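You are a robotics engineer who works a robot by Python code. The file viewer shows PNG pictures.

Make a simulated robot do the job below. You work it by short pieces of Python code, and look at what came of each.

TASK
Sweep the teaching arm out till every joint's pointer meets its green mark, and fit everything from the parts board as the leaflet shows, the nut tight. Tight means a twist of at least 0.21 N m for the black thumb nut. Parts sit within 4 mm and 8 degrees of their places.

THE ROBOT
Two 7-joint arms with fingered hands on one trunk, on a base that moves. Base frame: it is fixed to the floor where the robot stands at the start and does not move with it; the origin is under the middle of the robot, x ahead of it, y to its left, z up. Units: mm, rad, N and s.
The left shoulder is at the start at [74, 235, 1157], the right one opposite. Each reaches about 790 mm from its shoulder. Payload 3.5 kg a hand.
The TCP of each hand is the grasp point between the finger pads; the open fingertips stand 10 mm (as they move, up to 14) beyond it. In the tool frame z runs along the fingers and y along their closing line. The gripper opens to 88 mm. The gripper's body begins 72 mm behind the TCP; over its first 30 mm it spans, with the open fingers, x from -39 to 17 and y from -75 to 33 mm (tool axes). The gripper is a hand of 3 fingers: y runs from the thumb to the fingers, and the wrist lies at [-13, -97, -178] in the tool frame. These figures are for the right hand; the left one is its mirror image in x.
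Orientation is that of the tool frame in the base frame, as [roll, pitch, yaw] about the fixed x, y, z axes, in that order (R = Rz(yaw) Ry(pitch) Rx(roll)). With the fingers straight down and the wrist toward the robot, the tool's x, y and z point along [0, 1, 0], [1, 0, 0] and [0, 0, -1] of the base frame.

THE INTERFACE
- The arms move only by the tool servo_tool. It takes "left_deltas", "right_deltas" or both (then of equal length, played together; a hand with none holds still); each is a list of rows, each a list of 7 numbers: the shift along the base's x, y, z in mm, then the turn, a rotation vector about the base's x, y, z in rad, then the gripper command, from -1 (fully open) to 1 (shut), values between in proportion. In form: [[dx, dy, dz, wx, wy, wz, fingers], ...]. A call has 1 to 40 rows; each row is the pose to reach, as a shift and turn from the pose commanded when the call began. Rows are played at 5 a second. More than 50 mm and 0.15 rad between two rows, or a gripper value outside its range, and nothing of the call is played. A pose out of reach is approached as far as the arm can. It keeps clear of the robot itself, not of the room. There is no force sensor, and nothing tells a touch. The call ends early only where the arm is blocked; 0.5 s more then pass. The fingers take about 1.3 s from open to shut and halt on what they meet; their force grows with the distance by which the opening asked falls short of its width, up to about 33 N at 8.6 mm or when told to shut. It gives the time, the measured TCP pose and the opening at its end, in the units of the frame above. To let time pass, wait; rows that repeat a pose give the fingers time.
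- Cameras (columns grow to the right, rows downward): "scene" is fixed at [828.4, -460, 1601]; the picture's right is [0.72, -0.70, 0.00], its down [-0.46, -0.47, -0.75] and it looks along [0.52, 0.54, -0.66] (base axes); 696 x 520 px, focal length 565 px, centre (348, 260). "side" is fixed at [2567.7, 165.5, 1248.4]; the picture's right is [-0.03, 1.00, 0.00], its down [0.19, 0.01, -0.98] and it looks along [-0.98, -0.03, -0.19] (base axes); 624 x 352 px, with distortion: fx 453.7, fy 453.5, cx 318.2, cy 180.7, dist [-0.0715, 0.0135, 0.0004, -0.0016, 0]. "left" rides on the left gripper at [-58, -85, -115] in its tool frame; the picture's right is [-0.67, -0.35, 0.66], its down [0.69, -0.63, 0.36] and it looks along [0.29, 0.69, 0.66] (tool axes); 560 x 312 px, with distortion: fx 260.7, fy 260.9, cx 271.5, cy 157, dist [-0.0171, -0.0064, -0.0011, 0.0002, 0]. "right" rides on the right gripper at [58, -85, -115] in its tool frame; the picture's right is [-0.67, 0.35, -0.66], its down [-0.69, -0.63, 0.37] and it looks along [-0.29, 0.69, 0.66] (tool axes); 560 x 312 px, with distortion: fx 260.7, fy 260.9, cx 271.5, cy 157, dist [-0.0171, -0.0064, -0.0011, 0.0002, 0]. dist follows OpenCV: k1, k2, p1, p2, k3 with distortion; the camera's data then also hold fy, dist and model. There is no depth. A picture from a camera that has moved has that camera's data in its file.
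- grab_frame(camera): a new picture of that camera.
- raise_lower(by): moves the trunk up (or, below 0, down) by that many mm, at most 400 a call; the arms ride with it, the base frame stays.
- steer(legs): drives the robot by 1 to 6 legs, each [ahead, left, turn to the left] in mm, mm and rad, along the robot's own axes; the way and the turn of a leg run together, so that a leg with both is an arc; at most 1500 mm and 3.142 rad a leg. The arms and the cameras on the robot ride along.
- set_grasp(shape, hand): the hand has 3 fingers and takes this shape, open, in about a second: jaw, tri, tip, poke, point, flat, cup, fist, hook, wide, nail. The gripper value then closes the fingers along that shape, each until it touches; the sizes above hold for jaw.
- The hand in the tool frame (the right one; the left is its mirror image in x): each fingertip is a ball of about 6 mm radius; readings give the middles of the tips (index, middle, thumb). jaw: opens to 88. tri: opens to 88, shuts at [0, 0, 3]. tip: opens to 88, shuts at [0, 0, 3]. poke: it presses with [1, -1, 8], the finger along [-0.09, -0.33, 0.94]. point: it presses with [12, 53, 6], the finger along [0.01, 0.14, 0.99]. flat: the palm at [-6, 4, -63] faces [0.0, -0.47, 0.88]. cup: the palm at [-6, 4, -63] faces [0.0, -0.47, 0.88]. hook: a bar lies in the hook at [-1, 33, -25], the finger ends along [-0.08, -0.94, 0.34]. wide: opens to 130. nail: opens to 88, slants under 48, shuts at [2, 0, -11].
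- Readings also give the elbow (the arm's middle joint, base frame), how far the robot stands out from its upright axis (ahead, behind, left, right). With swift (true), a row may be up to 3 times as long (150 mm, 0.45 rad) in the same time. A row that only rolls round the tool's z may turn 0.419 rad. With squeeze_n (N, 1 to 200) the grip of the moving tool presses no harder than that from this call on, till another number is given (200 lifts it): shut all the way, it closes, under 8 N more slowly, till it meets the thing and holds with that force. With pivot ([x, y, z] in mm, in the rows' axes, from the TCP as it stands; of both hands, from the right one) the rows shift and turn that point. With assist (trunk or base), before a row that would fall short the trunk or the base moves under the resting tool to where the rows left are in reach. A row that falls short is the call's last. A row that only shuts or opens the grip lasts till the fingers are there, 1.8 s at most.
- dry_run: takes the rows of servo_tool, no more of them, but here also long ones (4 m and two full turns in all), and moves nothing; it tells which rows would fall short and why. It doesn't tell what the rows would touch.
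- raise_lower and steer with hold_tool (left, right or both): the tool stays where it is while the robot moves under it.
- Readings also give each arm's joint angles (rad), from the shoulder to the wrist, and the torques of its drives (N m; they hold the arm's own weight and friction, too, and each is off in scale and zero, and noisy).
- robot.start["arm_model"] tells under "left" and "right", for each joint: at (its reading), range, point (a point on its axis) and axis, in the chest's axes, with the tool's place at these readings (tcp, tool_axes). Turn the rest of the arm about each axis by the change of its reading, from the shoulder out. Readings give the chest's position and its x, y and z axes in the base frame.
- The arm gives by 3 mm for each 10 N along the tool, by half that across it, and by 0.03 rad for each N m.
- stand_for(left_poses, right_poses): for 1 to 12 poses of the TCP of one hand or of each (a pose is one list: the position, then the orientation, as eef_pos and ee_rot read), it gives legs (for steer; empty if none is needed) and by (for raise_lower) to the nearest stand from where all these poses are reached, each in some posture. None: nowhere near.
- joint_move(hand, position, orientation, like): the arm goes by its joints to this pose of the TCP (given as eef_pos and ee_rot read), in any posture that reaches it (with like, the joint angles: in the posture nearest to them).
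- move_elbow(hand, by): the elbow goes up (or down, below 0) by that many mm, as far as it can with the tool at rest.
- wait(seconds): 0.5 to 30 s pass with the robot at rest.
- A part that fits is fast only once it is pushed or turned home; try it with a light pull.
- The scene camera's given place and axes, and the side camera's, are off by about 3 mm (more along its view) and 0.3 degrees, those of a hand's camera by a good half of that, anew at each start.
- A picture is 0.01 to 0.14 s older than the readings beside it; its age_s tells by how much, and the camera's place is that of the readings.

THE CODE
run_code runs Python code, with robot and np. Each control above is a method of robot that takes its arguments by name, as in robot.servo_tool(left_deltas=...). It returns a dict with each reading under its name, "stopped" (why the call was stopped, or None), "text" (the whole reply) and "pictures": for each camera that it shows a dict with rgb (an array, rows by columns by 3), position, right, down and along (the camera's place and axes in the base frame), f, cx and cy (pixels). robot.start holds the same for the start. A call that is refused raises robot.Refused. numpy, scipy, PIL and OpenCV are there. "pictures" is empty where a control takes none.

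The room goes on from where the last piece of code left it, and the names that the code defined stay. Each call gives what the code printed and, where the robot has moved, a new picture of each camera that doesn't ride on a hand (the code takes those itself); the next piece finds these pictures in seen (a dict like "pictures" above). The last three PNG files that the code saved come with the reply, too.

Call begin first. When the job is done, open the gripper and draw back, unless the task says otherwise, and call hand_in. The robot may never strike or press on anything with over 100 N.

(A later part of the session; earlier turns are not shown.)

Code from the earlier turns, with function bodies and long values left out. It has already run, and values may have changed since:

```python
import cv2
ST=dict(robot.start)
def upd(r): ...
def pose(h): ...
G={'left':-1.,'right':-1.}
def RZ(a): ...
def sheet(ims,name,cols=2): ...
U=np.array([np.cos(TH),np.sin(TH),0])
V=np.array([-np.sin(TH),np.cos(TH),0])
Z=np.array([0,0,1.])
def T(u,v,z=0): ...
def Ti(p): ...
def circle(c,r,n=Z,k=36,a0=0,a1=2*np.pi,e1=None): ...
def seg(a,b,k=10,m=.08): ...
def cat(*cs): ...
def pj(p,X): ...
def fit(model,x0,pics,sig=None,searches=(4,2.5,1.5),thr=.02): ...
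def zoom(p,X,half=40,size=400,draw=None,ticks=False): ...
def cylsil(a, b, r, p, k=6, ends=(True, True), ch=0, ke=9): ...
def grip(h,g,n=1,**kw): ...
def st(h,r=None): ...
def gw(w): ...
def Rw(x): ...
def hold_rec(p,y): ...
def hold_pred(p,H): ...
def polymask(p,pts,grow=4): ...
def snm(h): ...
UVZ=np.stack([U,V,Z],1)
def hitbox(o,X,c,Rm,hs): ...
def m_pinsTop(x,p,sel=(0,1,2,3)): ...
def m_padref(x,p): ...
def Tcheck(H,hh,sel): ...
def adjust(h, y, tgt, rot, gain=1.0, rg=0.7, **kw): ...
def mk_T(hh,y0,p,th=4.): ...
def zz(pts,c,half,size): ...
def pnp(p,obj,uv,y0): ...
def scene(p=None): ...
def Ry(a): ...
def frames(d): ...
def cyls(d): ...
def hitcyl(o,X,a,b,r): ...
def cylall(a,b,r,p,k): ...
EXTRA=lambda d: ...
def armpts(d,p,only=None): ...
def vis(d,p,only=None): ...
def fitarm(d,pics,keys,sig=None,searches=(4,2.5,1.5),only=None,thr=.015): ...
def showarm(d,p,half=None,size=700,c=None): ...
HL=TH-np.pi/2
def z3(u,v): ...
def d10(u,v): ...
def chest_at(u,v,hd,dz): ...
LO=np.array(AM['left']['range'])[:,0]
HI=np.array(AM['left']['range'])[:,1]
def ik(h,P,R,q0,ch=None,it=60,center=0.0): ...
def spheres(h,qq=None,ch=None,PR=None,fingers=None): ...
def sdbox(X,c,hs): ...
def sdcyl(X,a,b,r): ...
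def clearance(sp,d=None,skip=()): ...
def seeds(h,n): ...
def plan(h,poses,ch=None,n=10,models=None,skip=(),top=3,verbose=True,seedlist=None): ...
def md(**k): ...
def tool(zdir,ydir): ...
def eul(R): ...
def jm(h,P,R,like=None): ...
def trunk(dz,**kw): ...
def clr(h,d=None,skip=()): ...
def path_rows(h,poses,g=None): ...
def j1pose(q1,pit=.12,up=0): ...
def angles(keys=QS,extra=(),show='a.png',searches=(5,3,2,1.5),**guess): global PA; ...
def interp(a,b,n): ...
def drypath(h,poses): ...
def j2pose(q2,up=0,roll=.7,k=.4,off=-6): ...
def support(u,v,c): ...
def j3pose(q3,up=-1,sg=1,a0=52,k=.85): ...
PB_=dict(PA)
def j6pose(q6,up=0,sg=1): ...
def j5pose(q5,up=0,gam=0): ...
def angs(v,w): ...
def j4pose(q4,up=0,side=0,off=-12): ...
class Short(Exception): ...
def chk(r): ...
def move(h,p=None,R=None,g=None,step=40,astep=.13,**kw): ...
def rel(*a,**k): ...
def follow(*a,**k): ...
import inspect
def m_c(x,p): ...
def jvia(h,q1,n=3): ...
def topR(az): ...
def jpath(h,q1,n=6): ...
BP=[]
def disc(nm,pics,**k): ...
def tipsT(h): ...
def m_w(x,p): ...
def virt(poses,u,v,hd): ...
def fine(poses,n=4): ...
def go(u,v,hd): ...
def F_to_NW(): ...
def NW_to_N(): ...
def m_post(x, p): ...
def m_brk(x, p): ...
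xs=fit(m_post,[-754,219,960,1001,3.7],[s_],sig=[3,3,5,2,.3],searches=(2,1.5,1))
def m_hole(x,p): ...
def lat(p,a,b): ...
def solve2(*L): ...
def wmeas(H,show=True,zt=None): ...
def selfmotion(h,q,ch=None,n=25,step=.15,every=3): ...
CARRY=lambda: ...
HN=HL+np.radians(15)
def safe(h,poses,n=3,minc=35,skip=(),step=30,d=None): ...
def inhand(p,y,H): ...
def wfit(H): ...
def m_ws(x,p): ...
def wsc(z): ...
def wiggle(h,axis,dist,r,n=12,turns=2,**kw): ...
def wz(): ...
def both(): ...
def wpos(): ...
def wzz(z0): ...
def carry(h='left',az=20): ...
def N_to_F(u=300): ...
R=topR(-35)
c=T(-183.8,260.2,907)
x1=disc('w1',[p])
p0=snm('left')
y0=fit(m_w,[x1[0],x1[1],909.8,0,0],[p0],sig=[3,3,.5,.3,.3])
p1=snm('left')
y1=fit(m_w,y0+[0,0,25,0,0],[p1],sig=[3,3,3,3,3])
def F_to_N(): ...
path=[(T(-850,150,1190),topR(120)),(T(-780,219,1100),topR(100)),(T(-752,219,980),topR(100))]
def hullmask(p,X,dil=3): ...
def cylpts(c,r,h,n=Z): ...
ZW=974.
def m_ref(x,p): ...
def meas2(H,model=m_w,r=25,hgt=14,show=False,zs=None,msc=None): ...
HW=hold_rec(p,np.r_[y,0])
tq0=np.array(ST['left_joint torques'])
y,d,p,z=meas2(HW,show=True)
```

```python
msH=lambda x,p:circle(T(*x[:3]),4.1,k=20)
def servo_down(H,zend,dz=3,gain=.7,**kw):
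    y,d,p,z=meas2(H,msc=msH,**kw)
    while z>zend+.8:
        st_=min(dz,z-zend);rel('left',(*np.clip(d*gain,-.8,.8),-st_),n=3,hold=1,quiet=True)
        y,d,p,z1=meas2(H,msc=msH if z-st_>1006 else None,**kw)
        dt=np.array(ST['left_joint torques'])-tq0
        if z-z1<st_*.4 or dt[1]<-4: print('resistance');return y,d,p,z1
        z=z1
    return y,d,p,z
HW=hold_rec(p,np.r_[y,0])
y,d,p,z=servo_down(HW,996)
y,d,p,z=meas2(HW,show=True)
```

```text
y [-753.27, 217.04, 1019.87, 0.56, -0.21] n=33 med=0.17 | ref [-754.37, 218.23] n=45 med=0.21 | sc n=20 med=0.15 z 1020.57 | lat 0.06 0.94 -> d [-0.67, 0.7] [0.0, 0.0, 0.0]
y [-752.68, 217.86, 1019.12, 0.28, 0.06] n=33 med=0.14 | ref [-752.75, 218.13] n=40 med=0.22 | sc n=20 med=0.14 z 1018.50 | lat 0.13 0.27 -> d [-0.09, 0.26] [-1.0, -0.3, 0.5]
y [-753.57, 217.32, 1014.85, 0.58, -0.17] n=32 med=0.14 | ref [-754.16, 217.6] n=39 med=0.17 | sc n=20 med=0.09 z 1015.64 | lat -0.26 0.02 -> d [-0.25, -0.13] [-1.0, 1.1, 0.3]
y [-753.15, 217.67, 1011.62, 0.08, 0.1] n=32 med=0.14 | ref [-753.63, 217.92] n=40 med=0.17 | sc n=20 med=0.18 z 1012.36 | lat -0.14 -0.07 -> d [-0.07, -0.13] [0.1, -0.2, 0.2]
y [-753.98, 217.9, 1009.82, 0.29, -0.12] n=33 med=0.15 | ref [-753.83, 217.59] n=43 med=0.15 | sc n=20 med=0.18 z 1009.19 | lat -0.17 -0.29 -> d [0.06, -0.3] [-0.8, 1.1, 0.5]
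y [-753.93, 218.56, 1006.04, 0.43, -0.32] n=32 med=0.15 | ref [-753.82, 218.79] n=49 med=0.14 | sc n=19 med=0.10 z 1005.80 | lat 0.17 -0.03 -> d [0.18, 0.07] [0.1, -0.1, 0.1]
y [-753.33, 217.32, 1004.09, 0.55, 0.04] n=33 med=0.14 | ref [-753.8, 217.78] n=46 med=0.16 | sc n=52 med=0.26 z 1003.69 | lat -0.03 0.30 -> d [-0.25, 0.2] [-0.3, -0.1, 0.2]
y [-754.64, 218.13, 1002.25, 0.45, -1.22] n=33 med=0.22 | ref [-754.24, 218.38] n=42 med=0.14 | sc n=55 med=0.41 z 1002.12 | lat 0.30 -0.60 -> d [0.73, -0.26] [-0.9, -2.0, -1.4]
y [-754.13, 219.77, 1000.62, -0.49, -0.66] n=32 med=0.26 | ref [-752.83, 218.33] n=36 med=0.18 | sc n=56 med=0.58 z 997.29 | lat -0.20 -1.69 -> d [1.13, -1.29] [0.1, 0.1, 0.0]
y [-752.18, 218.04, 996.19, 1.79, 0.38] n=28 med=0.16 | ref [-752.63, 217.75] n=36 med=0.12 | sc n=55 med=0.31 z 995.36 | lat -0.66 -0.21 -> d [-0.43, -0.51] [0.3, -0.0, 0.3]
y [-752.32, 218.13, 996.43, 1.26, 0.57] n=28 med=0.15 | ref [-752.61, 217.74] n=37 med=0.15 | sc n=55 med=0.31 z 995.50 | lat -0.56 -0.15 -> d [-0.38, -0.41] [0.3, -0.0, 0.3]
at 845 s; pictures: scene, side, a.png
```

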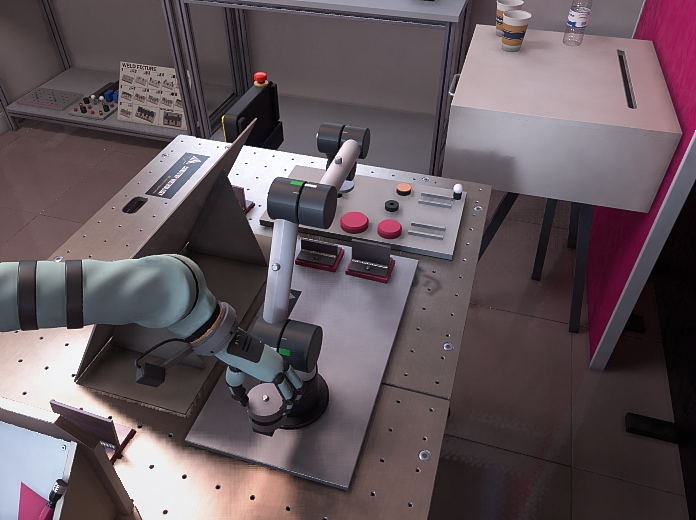

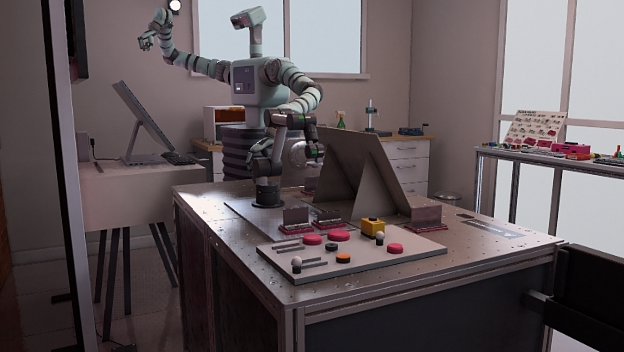

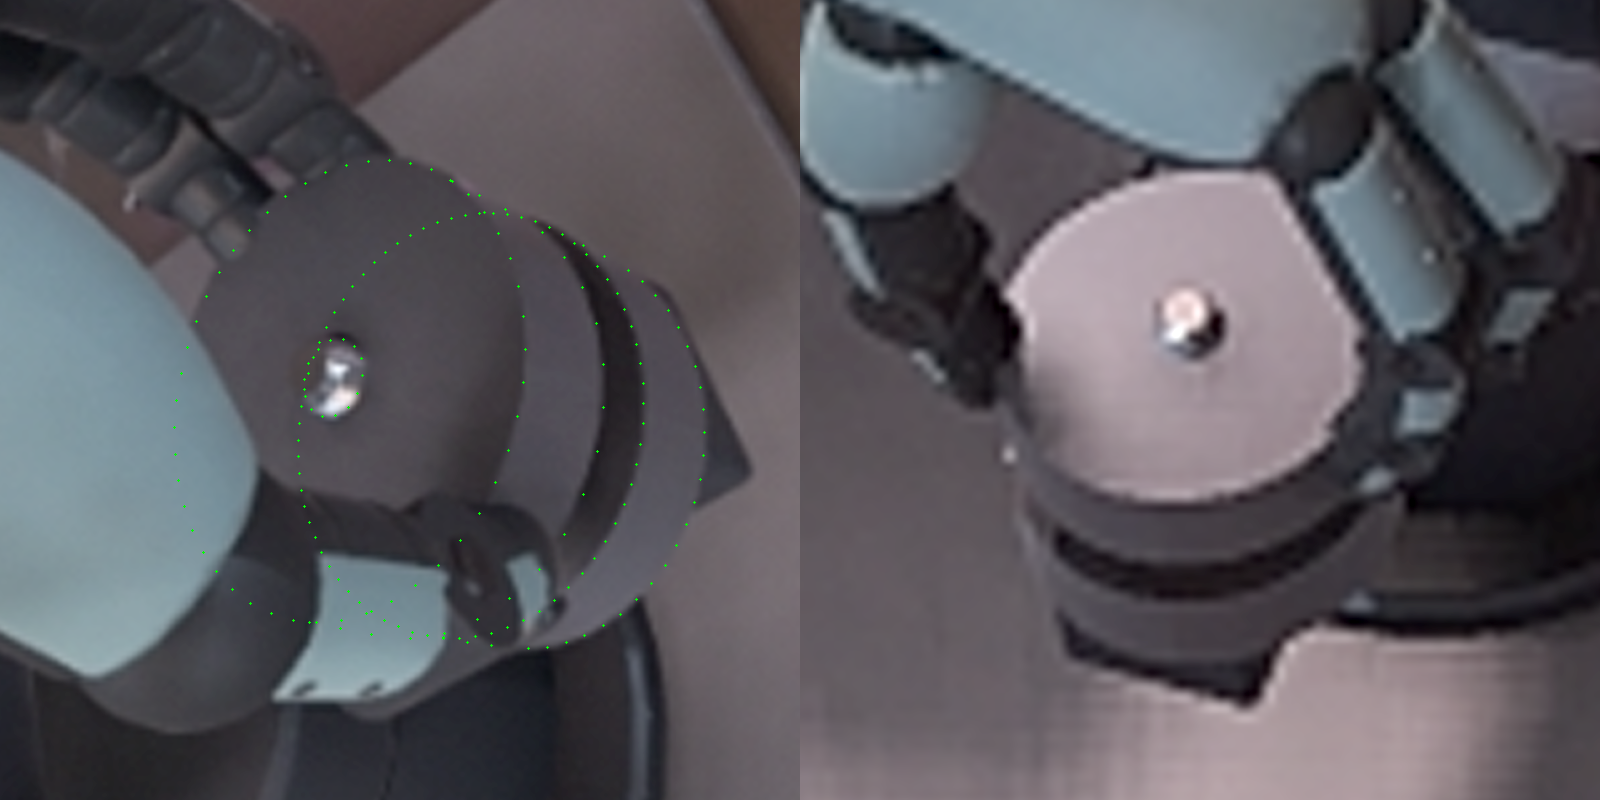

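```python
rel('left',(-.2,.3,-7),step=1.4);wzz(989)
rel('left',(0,0,-3),step=1.4,hold=1);wzz(988)
rel('left',(0,0,1.5),step=1.5)
grip('left',gw(60),2)
rel('left',(0,0,20),step=7);wzz(988)
rel('left',(-5,0,25),step=12);wzz(988)
p=snm('left');PST=p;s=scene();SST=s;sheet([zoom(p,T(-752,219,990),60,800),zoom(s,T(-752,219,985),40,800)],'a.png',2)
```

```text
left T [-756.4  216.6  987.8] rpy [3.136, -0.011, 0.676] w 36.9 stop None
  scene z 989.10 lat 0.24 n=54 med=0.28 [0.1 0.4 0.5 1.1 0.1 0.3 0.1]
left T [-755.6  216.3  985. ] rpy [3.136, -0.01, 0.677] w 36.9 stop None
  scene z 988.21 lat -0.81 n=57 med=0.56 [-0.8 -2.4 -1.5  0.8 -0.2 -0.3  0.1]
left T [-755.6  216.3  985.2] rpy [3.137, -0.011, 0.674] w 36.9 stop None
left T [-757.   215.8 1004.6] rpy [3.137, -0.011, 0.674] w 61.0 stop None
  scene z 988.49 lat 0.69 n=60 med=0.16 [-0.6 -1.6 -0.7 -0.1 -0.1 -0.2 -0. ]
left T [-761.2  216.2 1032. ] rpy [3.134, -0.011, 0.677] w 61.0 stop None
  scene z 988.45 lat 0.61 n=60 med=0.17 [-0.8 -0.4 -0.1 -0.1 -0.1 -0.2  0. ]
at 851 s; pictures: scene, side, a.png
```

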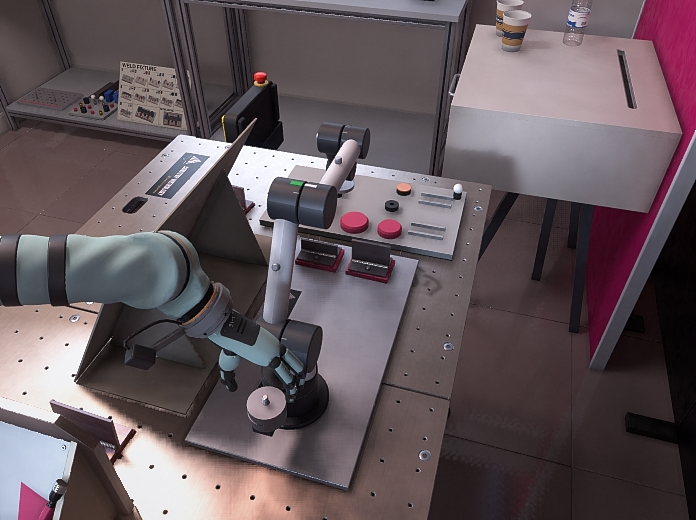

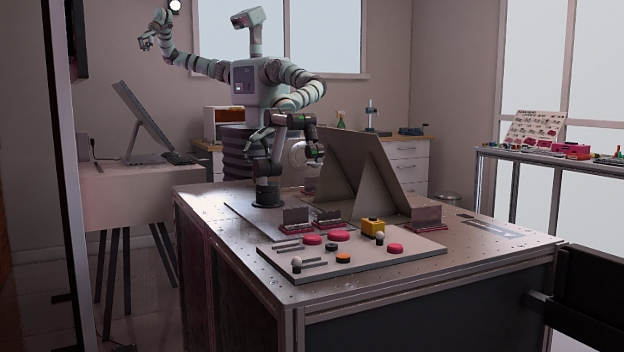

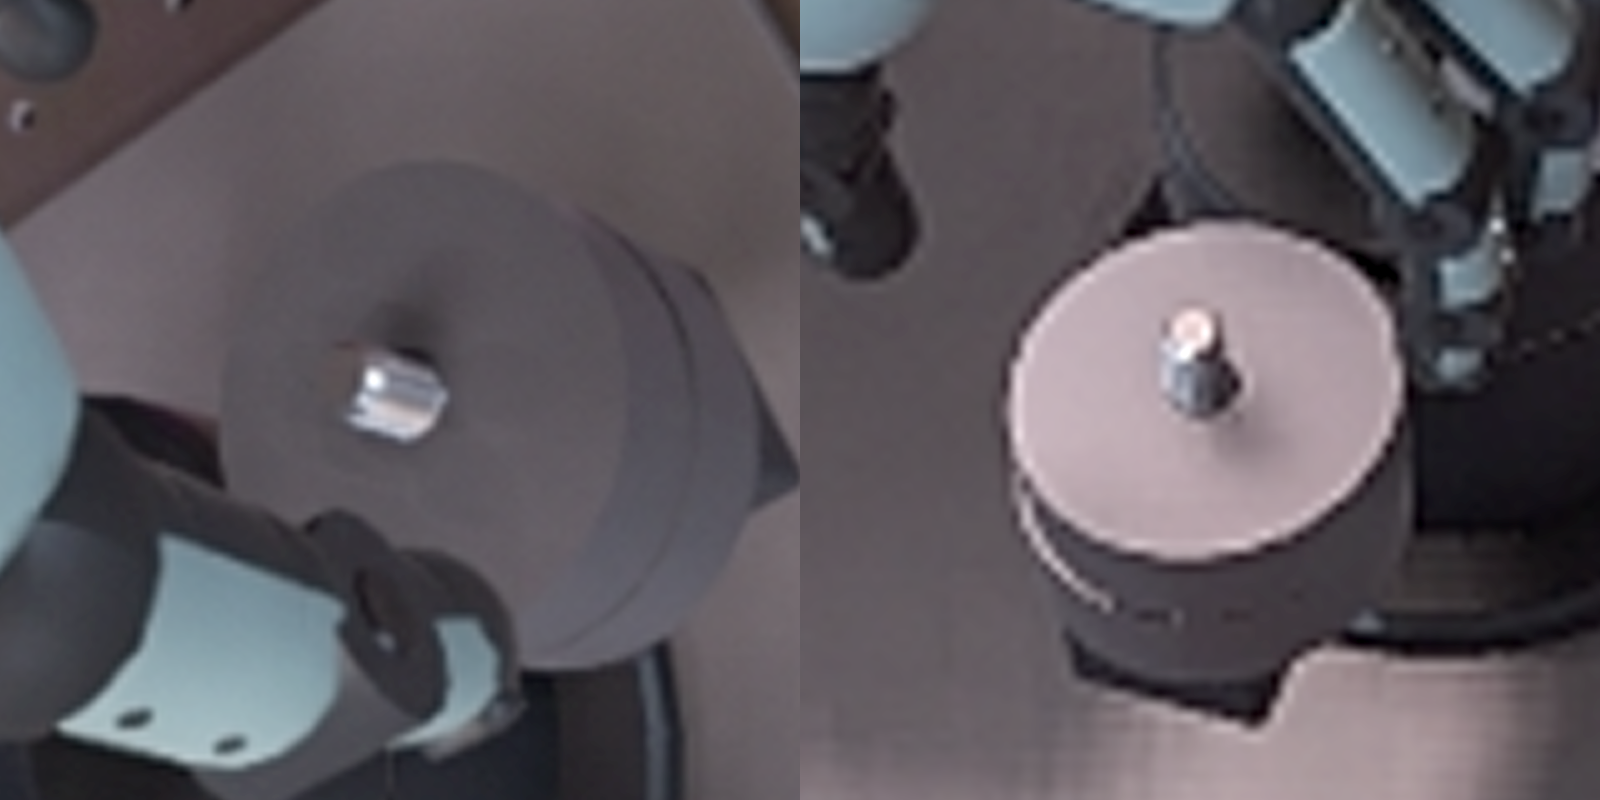

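```python
PC=T(-752.3,218.5,0)
q=np.array(ST['left_joint angles'])
for a1 in (150,180,210,240,270):
    print(a1,drypath('left',[(PC+Z*1005,topR(a)) for a in np.arange(100,a1+1,10)[::2]]+[(PC+Z*1005,topR(a1))])[:140])
for (u_,v_,hd,dz) in [(-1478,460,HN,200),(-1430,440,HL,200),(-1430,440,HL,120)]:
    ps=[(PC+Z*1002,topR(a)) for a in np.arange(270,74,-15)]
    print(u_,v_,dz);plan('left',ps,chest_at(u_,v_,hd,dz),n=24,models=[PB_]*len(ps),skip=['post','sh'],top=4)
```

```text
150 every row is in reach
180 every row is in reach
210 every row is in reach
240 every row is in reach
270 left hand would fall short: row 9, 10 (row 9: the arm is stretched; short by 1.0 mm and 0.227 rad; the last pose is in reach with the trunk 
-1478 460 200
  none
-1430 440 200
  margin 0.45 (-27, 'ped', 'arm') [1.06, 0.56, 1.9, 1.15, -1.08, -1.86, 2.19] -> [0.22, 0.63, 1.45, 1.26, 1.6, -2.41, -0.53] elbowT [-1050.   147.  1208.]
  margin 0.58 (-76, 'ped', 'arm') [0.83, 0.52, 1.57, 1.15, -0.51, -2.24, 2.42] -> [-0.13, 0.74, 1.06, 1.25, 1.83, -1.92, -0.61] elbowT [-1044.   187.  1162.]
-1430 440 120
  margin 0.27 (28, 't1', 'knuckle') [1.59, 0.8, 2.29, 1.27, -2.02, -1.41, 2.1] -> [1.3, 1.04, 2.27, 1.36, -0.23, -2.34, -1.54] elbowT [-1034.   112.  1280.]
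  margin 0.23 (28, 't1', 'knuckle') [1.12, 1.82, -1.74, 1.29, -1.88, 1.87, -0.99] -> [0.62, 2.06, -1.76, 1.39, -2.4, -0.98, -1.82] elbowT [-900.  324. 1332.]
  margin 0.15 (28, 't1', 'knuckle') [0.13, 1.74, -0.54, 1.26, -2.18, 2.12, -1.09] -> [0.63, 2.06, -1.77, 1.39, -2.4, -0.98, -1.81] elbowT [-892.  351. 1298.]
  margin 0.05 (28, 't1', 'knuckle') [1.59, 0.81, 2.3, 1.27, 0.31, 1.41, -1.85] -> [2.47, 1.72, 2.38, 1.3, -1.96, -1.15, -1.99] elbowT [-1034.   113.  1281.]
at 851 s; pictures: scene, side
```

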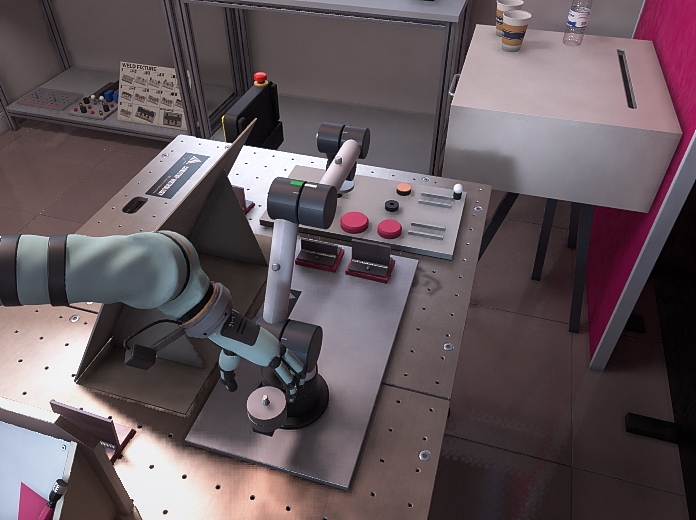

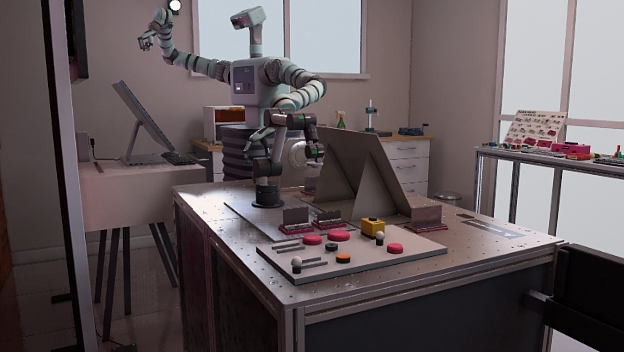

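```python
grip('left',gw(38),1)
move('left',PC+Z*1050,topR(100),step=15)
def az_now(h='left'):
    R=pose(h)[1];w=-R[:,1];return np.degrees(np.arctan2(w@V,w@U))%360
def roll(h,deg,dz=0,n=None,hold=0,d=(0,0),quiet=False,**kw):
    n=n or int(np.ceil(abs(deg)/10));rows=[list(map(float,np.r_[(U*d[0]+V*d[1]+Z*dz)*i/n,0,0,np.radians(deg)*i/n,G[h]])) for i in range(1,n+1)];rows+=[rows[-1]]*hold
    r=upd(robot.servo_tool(**{h+'_deltas':rows},**kw));P,R=pose(h);q=np.array(ST[h+'_joint angles'])
    if not quiet: print('az %.1f'%az_now(h),Ti(P).round(1).tolist(),'tilt',((R[:,2]@UVZ)[:2]).round(3).tolist(),'w',ST[h+'_grip_width'],clr(h,PB_,['post']),'elb',Ti(ST[h+'_elbow']).round().tolist(),'mg %.2f'%np.minimum(q-LO,HI-q).min(),ST[h+'_joint torques'],'t',ST['time'])
    return chk(r)
for k in range(4): roll('left',30)
print(ST['left_joint angles'])
s1=scene();p1=snm('left')
for k in range(4): roll('left',-30)
print(ST['left_joint angles'])
sheet([s1['rgb'],p1['rgb']],'a.png',2)
```

```text
t=853.7 stopped=None | left [1045.8, -85.8, 1048.6] [-3.14, 0.002, 0.665] w=37.9
az 129.8 [-753.7, 218.3, 1049.0] tilt [0.001, 0.003] w 37.9 (53, 'sh', 'knuckle') elb [-941.0, 536.0, 1329.0] mg 1.03 [5.9, 19.04, 6.96, -0.74, 0.02, 0.32, 0.02] t 855.3
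az 159.7 [-753.5, 217.9, 1048.3] tilt [0.0, -0.003] w 37.9 (49, 'sh', 'knuckle') elb [-941.0, 520.0, 1321.0] mg 1.08 [5.96, 18.88, 6.89, 0.26, -0.36, 0.04, 0.08] t 856.2
az 189.8 [-754.1, 217.8, 1048.3] tilt [0.0, -0.006] w 37.9 (49, 'sh', 'knuckle') elb [-943.0, 481.0, 1297.0] mg 0.85 [7.61, 17.19, 6.43, 0.23, -0.5, -0.17, 0.04] t 857.3
az 219.6 [-753.5, 217.9, 1048.2] tilt [0.001, 0.003] w 37.9 (52, 'sh', 'knuckle') elb [-957.0, 427.0, 1277.0] mg 0.37 [9.28, 15.66, 5.7, 0.73, -0.48, -0.14, 0.03] t 859.2
[0.644, 1.183, -0.661, 1.066, 1.435, -2.042, 2.63]
az 189.7 [-753.3, 217.5, 1048.3] tilt [-0.0, 0.005] w 37.9 (49, 'sh', 'knuckle') elb [-944.0, 483.0, 1290.0] mg 0.87 [7.11, 18.2, 6.85, 0.16, -0.3, -0.03, 0.04] t 860.2
az 159.8 [-751.5, 217.1, 1047.5] tilt [0.005, -0.004] w 37.9 (49, 'sh', 'knuckle') elb [-942.0, 518.0, 1319.0] mg 1.08 [5.93, 17.89, 6.92, -0.1, -0.21, 0.04, 0.07] t 861.3
az 129.7 [-752.8, 219.0, 1046.9] tilt [-0.003, 0.002] w 37.9 (52, 'sh', 'knuckle') elb [-943.0, 536.0, 1331.0] mg 1.03 [5.8, 19.16, 7.11, -0.89, 0.0, 0.23, 0.06] t 862.2
az 99.6 [-753.2, 218.6, 1047.4] tilt [-0.002, -0.002] w 37.9 (60, 'sh', 'knuckle') elb [-942.0, 527.0, 1293.0] mg 0.74 [5.84, 20.33, 6.53, 0.07, 0.2, 0.28, 0.03] t 863.3
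[0.194, 1.389, -0.354, 1.084, 2.126, -0.913, -0.422]
at 863 s; pictures: scene, side, a.png
```

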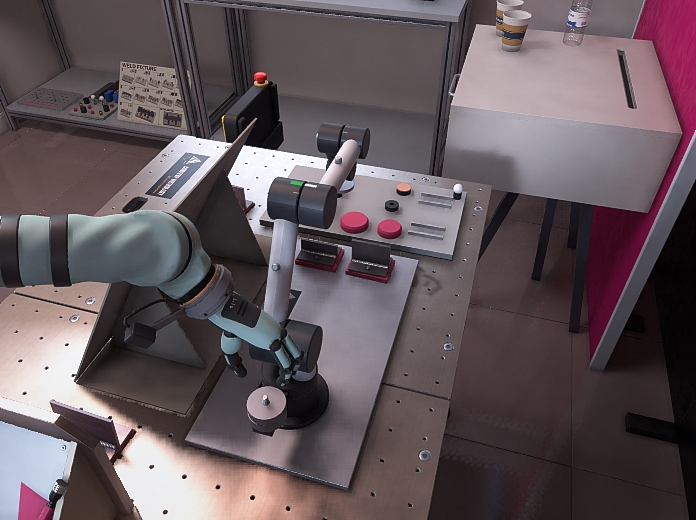

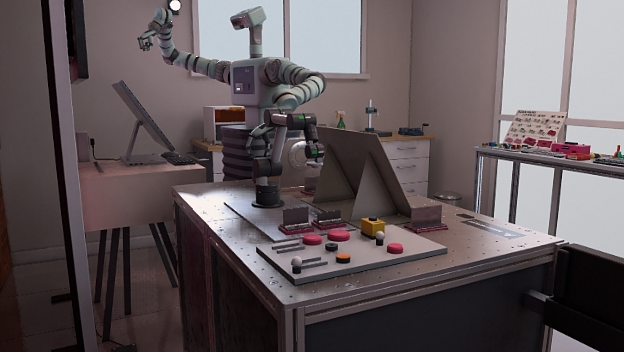

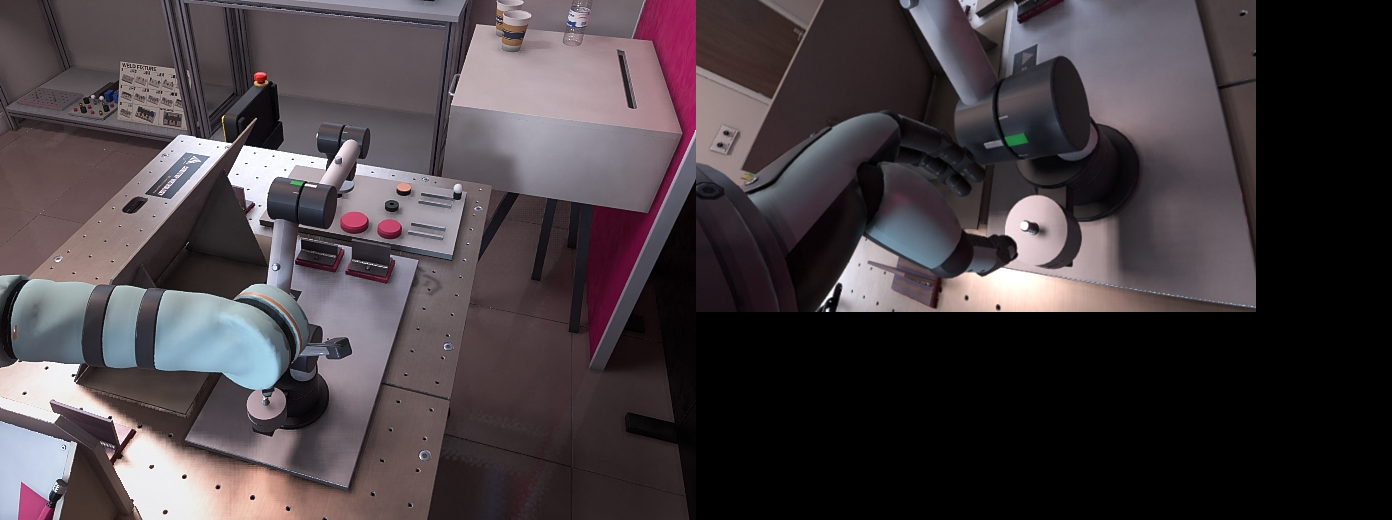

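```python
safe('left',[(T(-790,219,1110),topR(105)),(T(-860,150,1200),topR(120)),carry()],n=1)
N_to_F()
R=topR(0);c=T(-177.4,190,907)
move('left',c+Z*200+U*30,R);move('left',c+Z*70,R);grip('left',gw(42),1)
p=snm('left');NP=[p]
move('left',c+Z*30,R,step=15);p=snm('left');NP.append(p)
zoom.gamma=.6
sheet([zoom(q_,T(-177.4,190,905),40,800,ticks=False) for q_ in NP],'a.png',2)
```

```text
[-791.0, 219.0, 1110.0] (122, 'leaflet', 'wrist') elb [-943.0, 553.0, 1371.0] mg 0.81
   [-859.0, 151.0, 1203.0] (217, 'ped', 'knuckle') elb [-945.0, 526.0, 1396.0] mg 0.80
   [-1081.0, 126.0, 1291.0] (234, 'ped', 'arm') elb [-948.0, 429.0, 1402.0] mg 0.31
[1.112, 1.456, -0.689, 2.204, 1.892, -2.012, 1.974]
base [205.9, -227.8, -0.816] T [-1559.7   492.3     0. ] None t 870.2
base [205.7, -228.8, -1.074] T [-1560.3   491.5     0. ] None t 872.4
base [-187.0, 510.8, -1.078] T [-1554.   1328.8     0. ] None t 877.0
base [-157.7, 527.1, -2.642] T [-1520.5  1329.2     0. ] None t 881.6
base [828.3, 1064.9, -2.648] T [-397.3 1333.4    0. ] None t 887.6
base [1810.1, 1594.0, -2.654] T [ 717.9 1331.8    0. ] None t 893.5
base [2250.1, 791.1, -2.642] T [723.1 416.3   0. ] None t 898.4
base [1875.5, 579.5, -2.646] T [293.  408.3   0. ] None t 901.4
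t=903.7 stopped=None | left [1590.7, 175.3, 1107.2] [-3.134, 0.003, -1.072] w=37.8
t=905.1 stopped=None | left [1564.6, 165.5, 976.0] [3.14, -0.004, -1.081] w=37.8
t=906.6 stopped=None | left [1565.3, 162.8, 936.0] [3.14, -0.005, -1.071] w=41.3
at 907 s; pictures: scene, side, a.png
```

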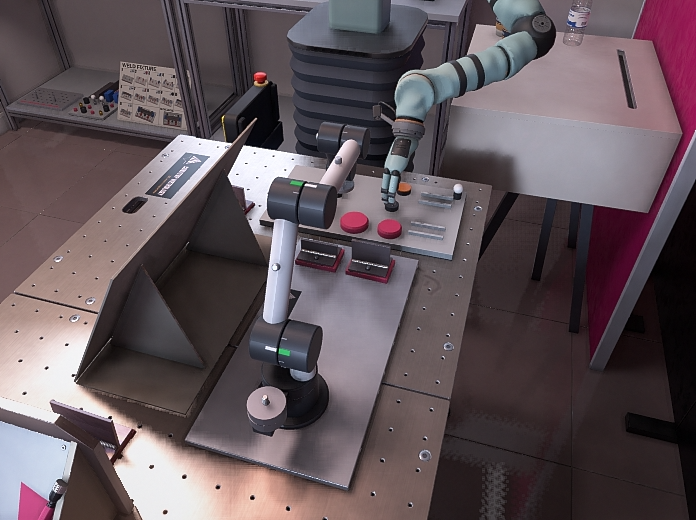

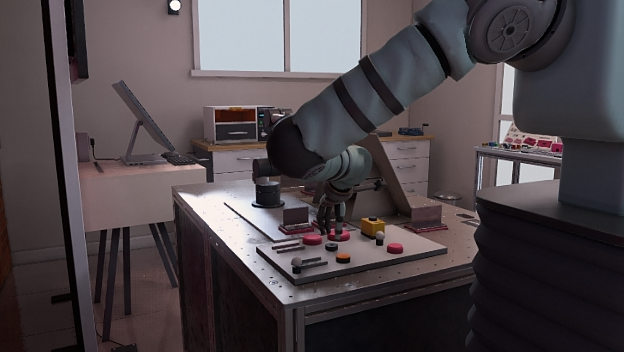

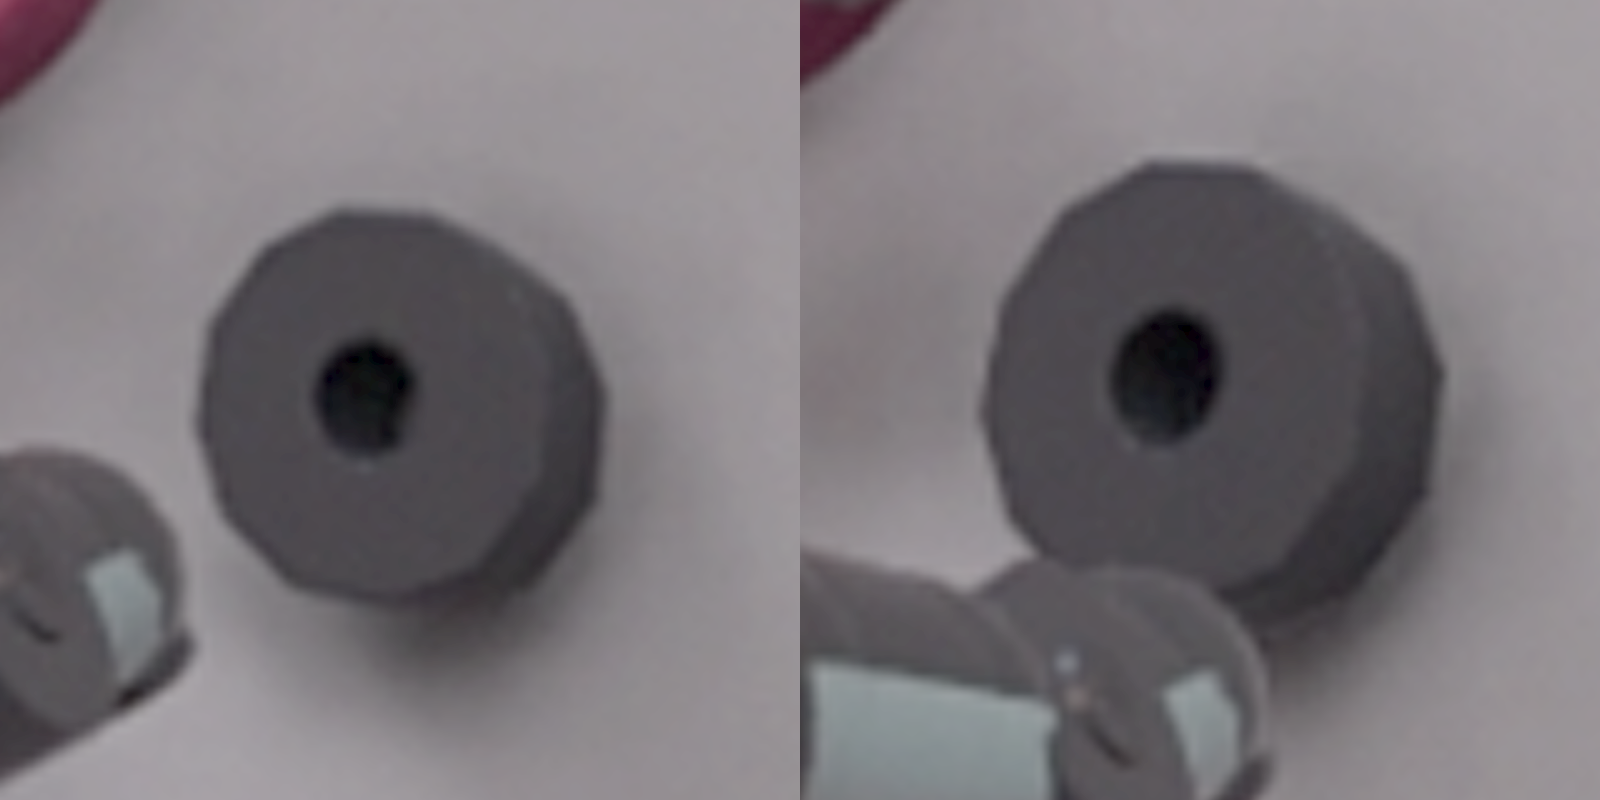

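```python
NR,NH,NHOLE=15.,14.,4.3
def nutpts(c,Rm,ph,p,r,h,rh):
    a=ph+np.arange(13)*np.pi/6;e1=Rm@U;e2=Rm@V;n=Rm@Z
    Vt=c+r*(np.cos(a)[:,None]*e1+np.sin(a)[:,None]*e2);out=[circle(c,rh,n,k=16)]
    for i in range(12):
        out.append(seg(Vt[i],Vt[i+1],3,.2))
        m=(Vt[i]+Vt[i+1])/2
        if ((m-c)/r)@(p['position']-m)/np.linalg.norm(p['position']-m)>.12: out.append(seg(Vt[i]-n*h,Vt[i+1]-n*h,3,.2))
        else: out.append(seg(Vt[i],Vt[i+1],3,.3))
    return cat(*out)
def m_nutfull(x,p): return nutpts(T(*x[:3]),np.eye(3),x[3]/15,p,x[4],x[5],x[6])
best=None
for ph in np.radians([0,7.5,15,22.5]):
    x=fit(m_nutfull,[-177.4,190,909.6,ph*15,15,14,4.3],NP+[BP[1]],sig=[3,3,3,3,1,3,.5]);print(x.round(2),fit.info)
    m=float(fit.info.split('=')[-1])
    if best is None or m<best[0]: best=(m,x)
xn=best[1];print(np.degrees(xn[3]/15))
x1=fit(m_nutfull,xn,[NP[1]],sig=[3,3,.1,1,.05,1,.2]);print(x1.round(2),fit.info)
sheet([zoom(q_,T(-177.4,190,905),40,800,m_nutfull(xn,q_)[0]) for q_ in NP],'a.png',2)
```

```text
[-177.6  190.   909.5    0.4   15.     9.8    4.3] n=218 med=0.34
[-177.6  190.   909.4    0.6   15.     9.7    4.3] n=219 med=0.34
[-177.6  190.   909.5    1.5   15.1    9.8    4.3] n=220 med=0.37
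[-177.6  189.9  909.4    8.3   15.     9.6    4.3] n=218 med=0.34
1.5314355075285728
[-177.8  190.6  909.5    0.5   14.9    9.5    4.2] n=58 med=0.12
at 907 s; pictures: a.png
```

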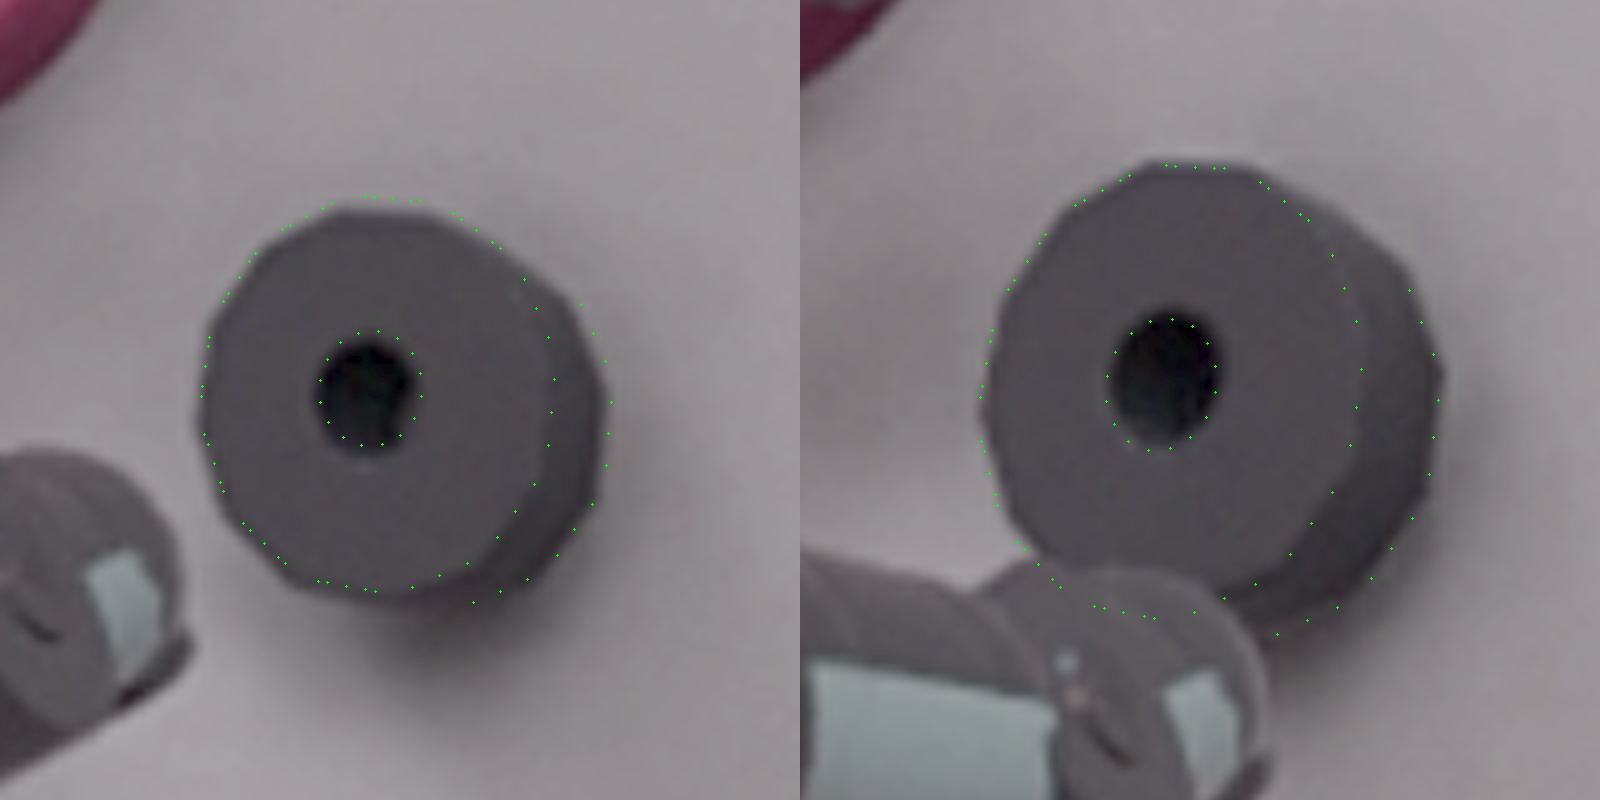

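```python
NR,NH,NHOLE=14.95,9.7,4.25
def m_n(x,p): return nutpts(T(*x[:3]),Rw([0,0,0,x[3],x[4],0]),(x[5] if len(x)>5 else NPH*50)/50,p,NR,NH,NHOLE)
roll('left',-13.1-((az_now()+180)%360-180),n=2)
p=snm('left');y=fit(m_n,[*x1[:3],0,0,np.radians(1.9)*50],[p],sig=[3,3,.1,.1,.1,3]);print(y.round(2),fit.info)
rel('left',np.r_[y[:2],908.3]-Ti(pose('left')[0]),step=7)
print(tipsT('left').tolist())
grip('left',1,1,squeeze_n=10);st('left');print(ST['left_fingertips'])
p0=snm('left');y0=fit(m_n,y,[p0],sig=[3,3,.5,.3,.3,3]);print(y0.round(2),fit.info)
rel('left',(0,0,25),step=8)
p1=snm('left');y1=fit(m_n,y0+[0,0,25,0,0,0],[p1],sig=[3,3,3,3,3,3]);print(y1.round(2),fit.info)
HN_=hold_rec(p1,y1);print(HN_[0])
sheet([zoom(p0,T(*y0[:3]),60,800,m_n(y0,p0)[0]),zoom(p1,T(*y1[:3]),60,800,m_n(y1,p1)[0])],'a.png',2)
```

```text
az 346.8 [-178.1, 189.1, 936.5] tilt [-0.004, -0.0] w 41.3 (78, 'board', 'knuckle') elb [111.0, -37.0, 1204.0] mg 0.80 [8.67, 9.41, 6.03, 2.62, -0.16, 0.19, 0.08] t 907.5
[-177.8  190.5  909.5   -0.    -0.     1.3] n=60 med=0.14
left T [-176.4  191.3  908.4] rpy [3.139, 0.001, -1.305] w 41.3 stop None
[[-201.6, 204.8, 905.1], [-204.3, 191.0, 905.5], [-150.4, 184.5, 904.9]]
left T [-176.5  191.5  908.6] rpy [3.138, 0.001, -1.305] w 24.7 stop None
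[[-7.1, 17.8, 2.8], [6.7, 19.2, 3.0], [0.1, -18.2, 1.3]]
[-178.4  191.   909.3    0.    -0.1    0.5] n=22 med=0.12
left T [-176.2  190.1  933. ] rpy [3.141, 0.0, -1.304] w 24.7 stop None
[-179.3  189.8  934.    -0.8   -0.9    0.6] n=19 med=0.07
[ 0.9  2.6 -0.7]
at 911 s; pictures: scene, side, a.png
```

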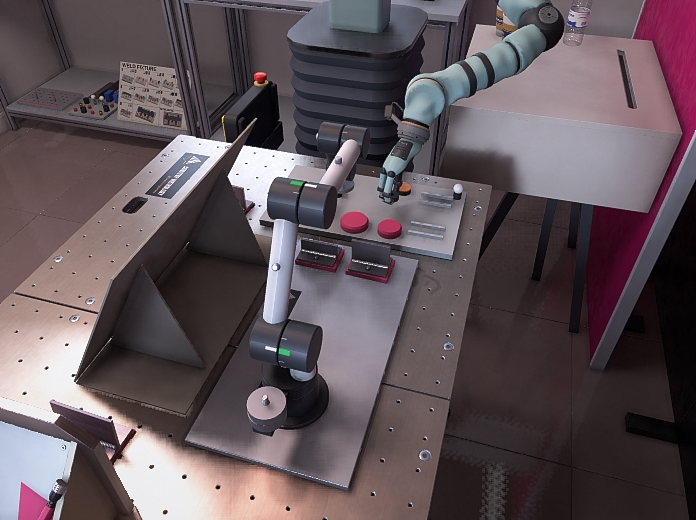

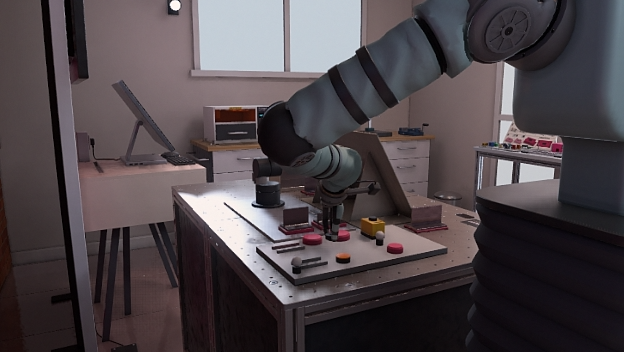

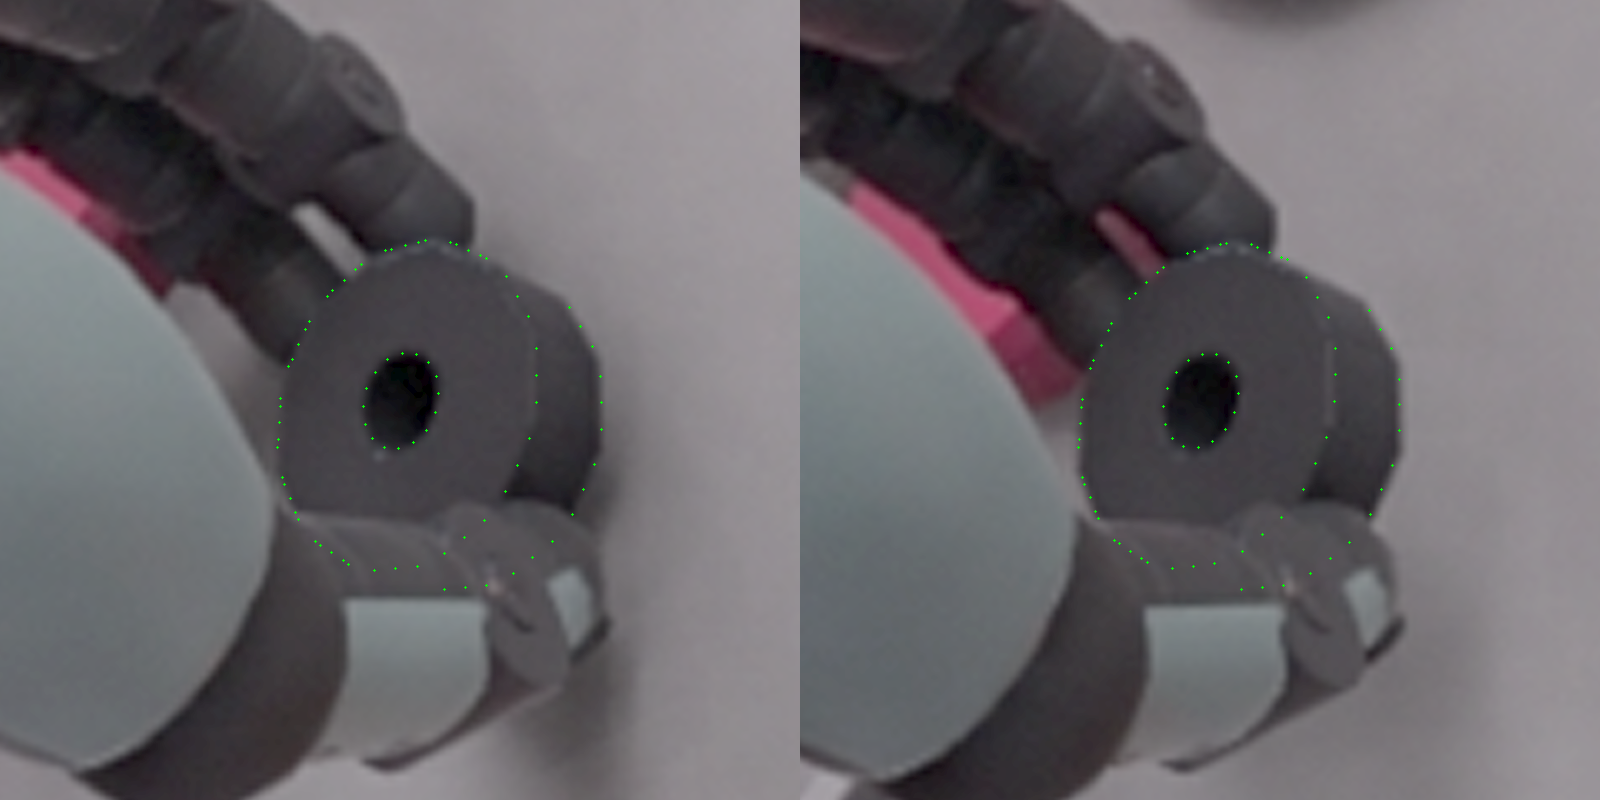

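```python
NM=polymask(zz([(0,130),(275,470),(305,505),(440,505),(470,490),(565,495),(630,620),(570,710),(400,800),(0,800)],pj(p1,T(*y1[:3]))[0],60,800)) 
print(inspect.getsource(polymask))
p1['mask']=NM;y1=fit(m_n,y1,[p1],sig=[3,3,3,3,3,3]);print(y1.round(2),fit.info)
def nrec(p,y): return (p['R'].T@(T(*y[:3])-p['P']),p['R'].T@Rw([0,0,0,y[3],y[4],0])@RZ(y[5]/50))
def npred(p,H):
    Rm=p['R']@H[1];n=Rm[:,2];w=np.cross(Z,n)*50;R0=Rw([0,0,0,w@U,w@V,0]).T@Rm
    return np.r_[Ti(p['P']+p['R']@H[0]),w@U,w@V,np.arctan2(R0[1,0],R0[0,0])*50]
HN_=nrec(p1,y1);print(HN_[0],npred(p1,HN_))
rel('left',(20,0,130),step=25)
move('left',*carry());print(ST['left_joint angles'],Ti(ST['left_elbow']))
F_to_N()
path=[(T(-850,150,1190),topR(120)),(T(-780,219,1100),topR(100)),(T(-752,219,1000),topR(100))]
print(drypath('left',path))
safe('left',path[:2]);safe('left',[(T(-752,221,1050),topR(100))],n=1)
if Ti(ST['left_elbow'])[2]<1280: r=upd(robot.move_elbow(hand='left',by=float(1300-Ti(ST['left_elbow'])[2])));print(ST['left_joint angles'])
p=snm('left');p['mask']=NM;y=fit(m_n,npred(p,HN_),[p],sig=[2]*6);print(y.round(2),(y-npred(p,HN_)).round(2),fit.info)
s=scene()
sheet([zoom(p,T(*y[:2],y[2]-25),80,800,m_n(y,p)[0]),zoom(s,T(*y[:2],y[2]-25),45,800)],'a.png',2)
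```

```text
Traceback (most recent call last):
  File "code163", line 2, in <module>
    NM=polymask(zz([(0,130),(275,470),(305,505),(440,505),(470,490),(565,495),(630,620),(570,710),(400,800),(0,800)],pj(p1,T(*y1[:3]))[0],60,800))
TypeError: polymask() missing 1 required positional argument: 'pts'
at 911 s; pictures: none, as the robot has not moved
```

```python
def pmask(pts,shape_=(312,560)):
    m=np.zeros(shape_,'u1');cv2.fillPoly(m,[np.round(np.array(pts)).astype(int)],1);return m>0
NM=pmask(zz([(0,130),(275,470),(305,505),(440,505),(470,490),(565,495),(630,620),(570,710),(400,800),(0,800)],pj(p1,T(*y1[:3]))[0],60,800)) 
p1['mask']=NM;y1=fit(m_n,y1,[p1],sig=[3,3,3,3,3,3]);print(y1.round(2),fit.info)
def nrec(p,y): return (p['R'].T@(T(*y[:3])-p['P']),p['R'].T@Rw([0,0,0,y[3],y[4],0])@RZ(y[5]/50))
def npred(p,H):
    Rm=p['R']@H[1];n=Rm[:,2];w=np.cross(Z,n)*50;R0=Rw([0,0,0,w@U,w@V,0]).T@Rm
    return np.r_[Ti(p['P']+p['R']@H[0]),w@U,w@V,np.arctan2(R0[1,0],R0[0,0])*50]
HN_=nrec(p1,y1);print(HN_[0],npred(p1,HN_))
rel('left',(20,0,130),step=25)
move('left',*carry());print(ST['left_joint angles'],Ti(ST['left_elbow']))
F_to_N()
path=[(T(-850,150,1190),topR(120)),(T(-780,219,1100),topR(100)),(T(-752,219,1000),topR(100))]
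print(drypath('left',path))
safe('left',path[:2]);safe('left',[(T(-752,221,1050),topR(100))],n=1)
if Ti(ST['left_elbow'])[2]<1280: r=upd(robot.move_elbow(hand='left',by=float(1300-Ti(ST['left_elbow'])[2])));print(ST['left_joint angles'])
p=snm('left');p['mask']=NM;y=fit(m_n,npred(p,HN_),[p],sig=[2]*6);print(y.round(2),(y-npred(p,HN_)).round(2),fit.info)
s=scene()
sheet([zoom(p,T(*y[:2],y[2]-25),80,800,m_n(y,p)[0]),zoom(s,T(*y[:2],y[2]-25),45,800)],'a.png',2)
```

```text
[-178.9  189.8  934.4   -0.8   -0.9    0.5] n=60 med=0.20
[ 0.8  2.2 -1.1] [-178.9  189.8  934.4   -0.8   -0.9    0.5]
left T [-158.4  191.1 1064.1] rpy [3.139, -0.002, -1.305] w 24.6 stop None
t=915.1 stopped=None | left [1651.0, 117.9, 1293.1] [-3.138, 0.004, -0.727] w=24.6
[1.206, 1.517, -0.81, 2.211, 1.878, -1.916, 1.948] [ 143.8  -96.7 1421.2]
base [2244.2, 782.9, -2.656] T [714.  411.9   0. ] None t 917.9
base [1810.5, 1582.4, -2.63] T [ 712.8 1321.4    0. ] None t 922.9
base [820.1, 1058.6, -2.643] T [-407.6 1331.7    0. ] None t 929.9
base [-153.4, 532.5, -2.648] T [-1514.1  1332.      0. ] None t 935.8
base [-156.0, 525.4, -1.08] T [-1519.8  1326.9     0. ] None t 940.2
base [-83.1, 309.7, -1.072] T [-1558.2  1102.5     0. ] None t 942.6
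base [204.4, -226.9, -1.081] T [-1560.6   493.8     0. ] None t 946.8
base [208.8, -232.9, -0.813] T [-1559.6   486.4     0. ] None t 948.6
base [289.2, -215.6, -0.806] T [-1480.6   463.4     0. ] None t 950.3
every row is in reach
   [-1002.0, 142.0, 1259.0] (238, 'ped', 'arm') elb [-945.0, 501.0, 1416.0] mg 0.41
   [-922.0, 144.0, 1222.0] (236, 'ped', 'arm') elb [-944.0, 522.0, 1416.0] mg 0.61
   [-851.0, 151.0, 1191.0] (210, 'ped', 'knuckle') elb [-943.0, 523.0, 1403.0] mg 0.85
   [-826.0, 172.0, 1159.0] (175, 'ped', 'knuckle') elb [-945.0, 533.0, 1404.0] mg 0.83
   [-803.0, 198.0, 1130.0] (148, 'ped', 'knuckle') elb [-943.0, 543.0, 1396.0] mg 0.83
   [-781.0, 219.0, 1100.0] (109, 'leaflet', 'wrist') elb [-944.0, 539.0, 1370.0] mg 0.60
[0.307, 1.649, -0.663, 1.323, 2.265, -0.74, -0.33]
   [-750.0, 219.0, 1050.0] (62, 'sh', 'knuckle') elb [-941.0, 521.0, 1319.0] mg 0.57
[0.347, 1.456, -0.634, 1.054, 2.293, -0.834, -0.501]
[-749.9  217.8 1051.6    2.6   -0.7   98.2] [-0.7  0.4  0.1  1.5 -0.6 -0.9] n=56 med=0.15
at 958 s; pictures: scene, side, a.png
```

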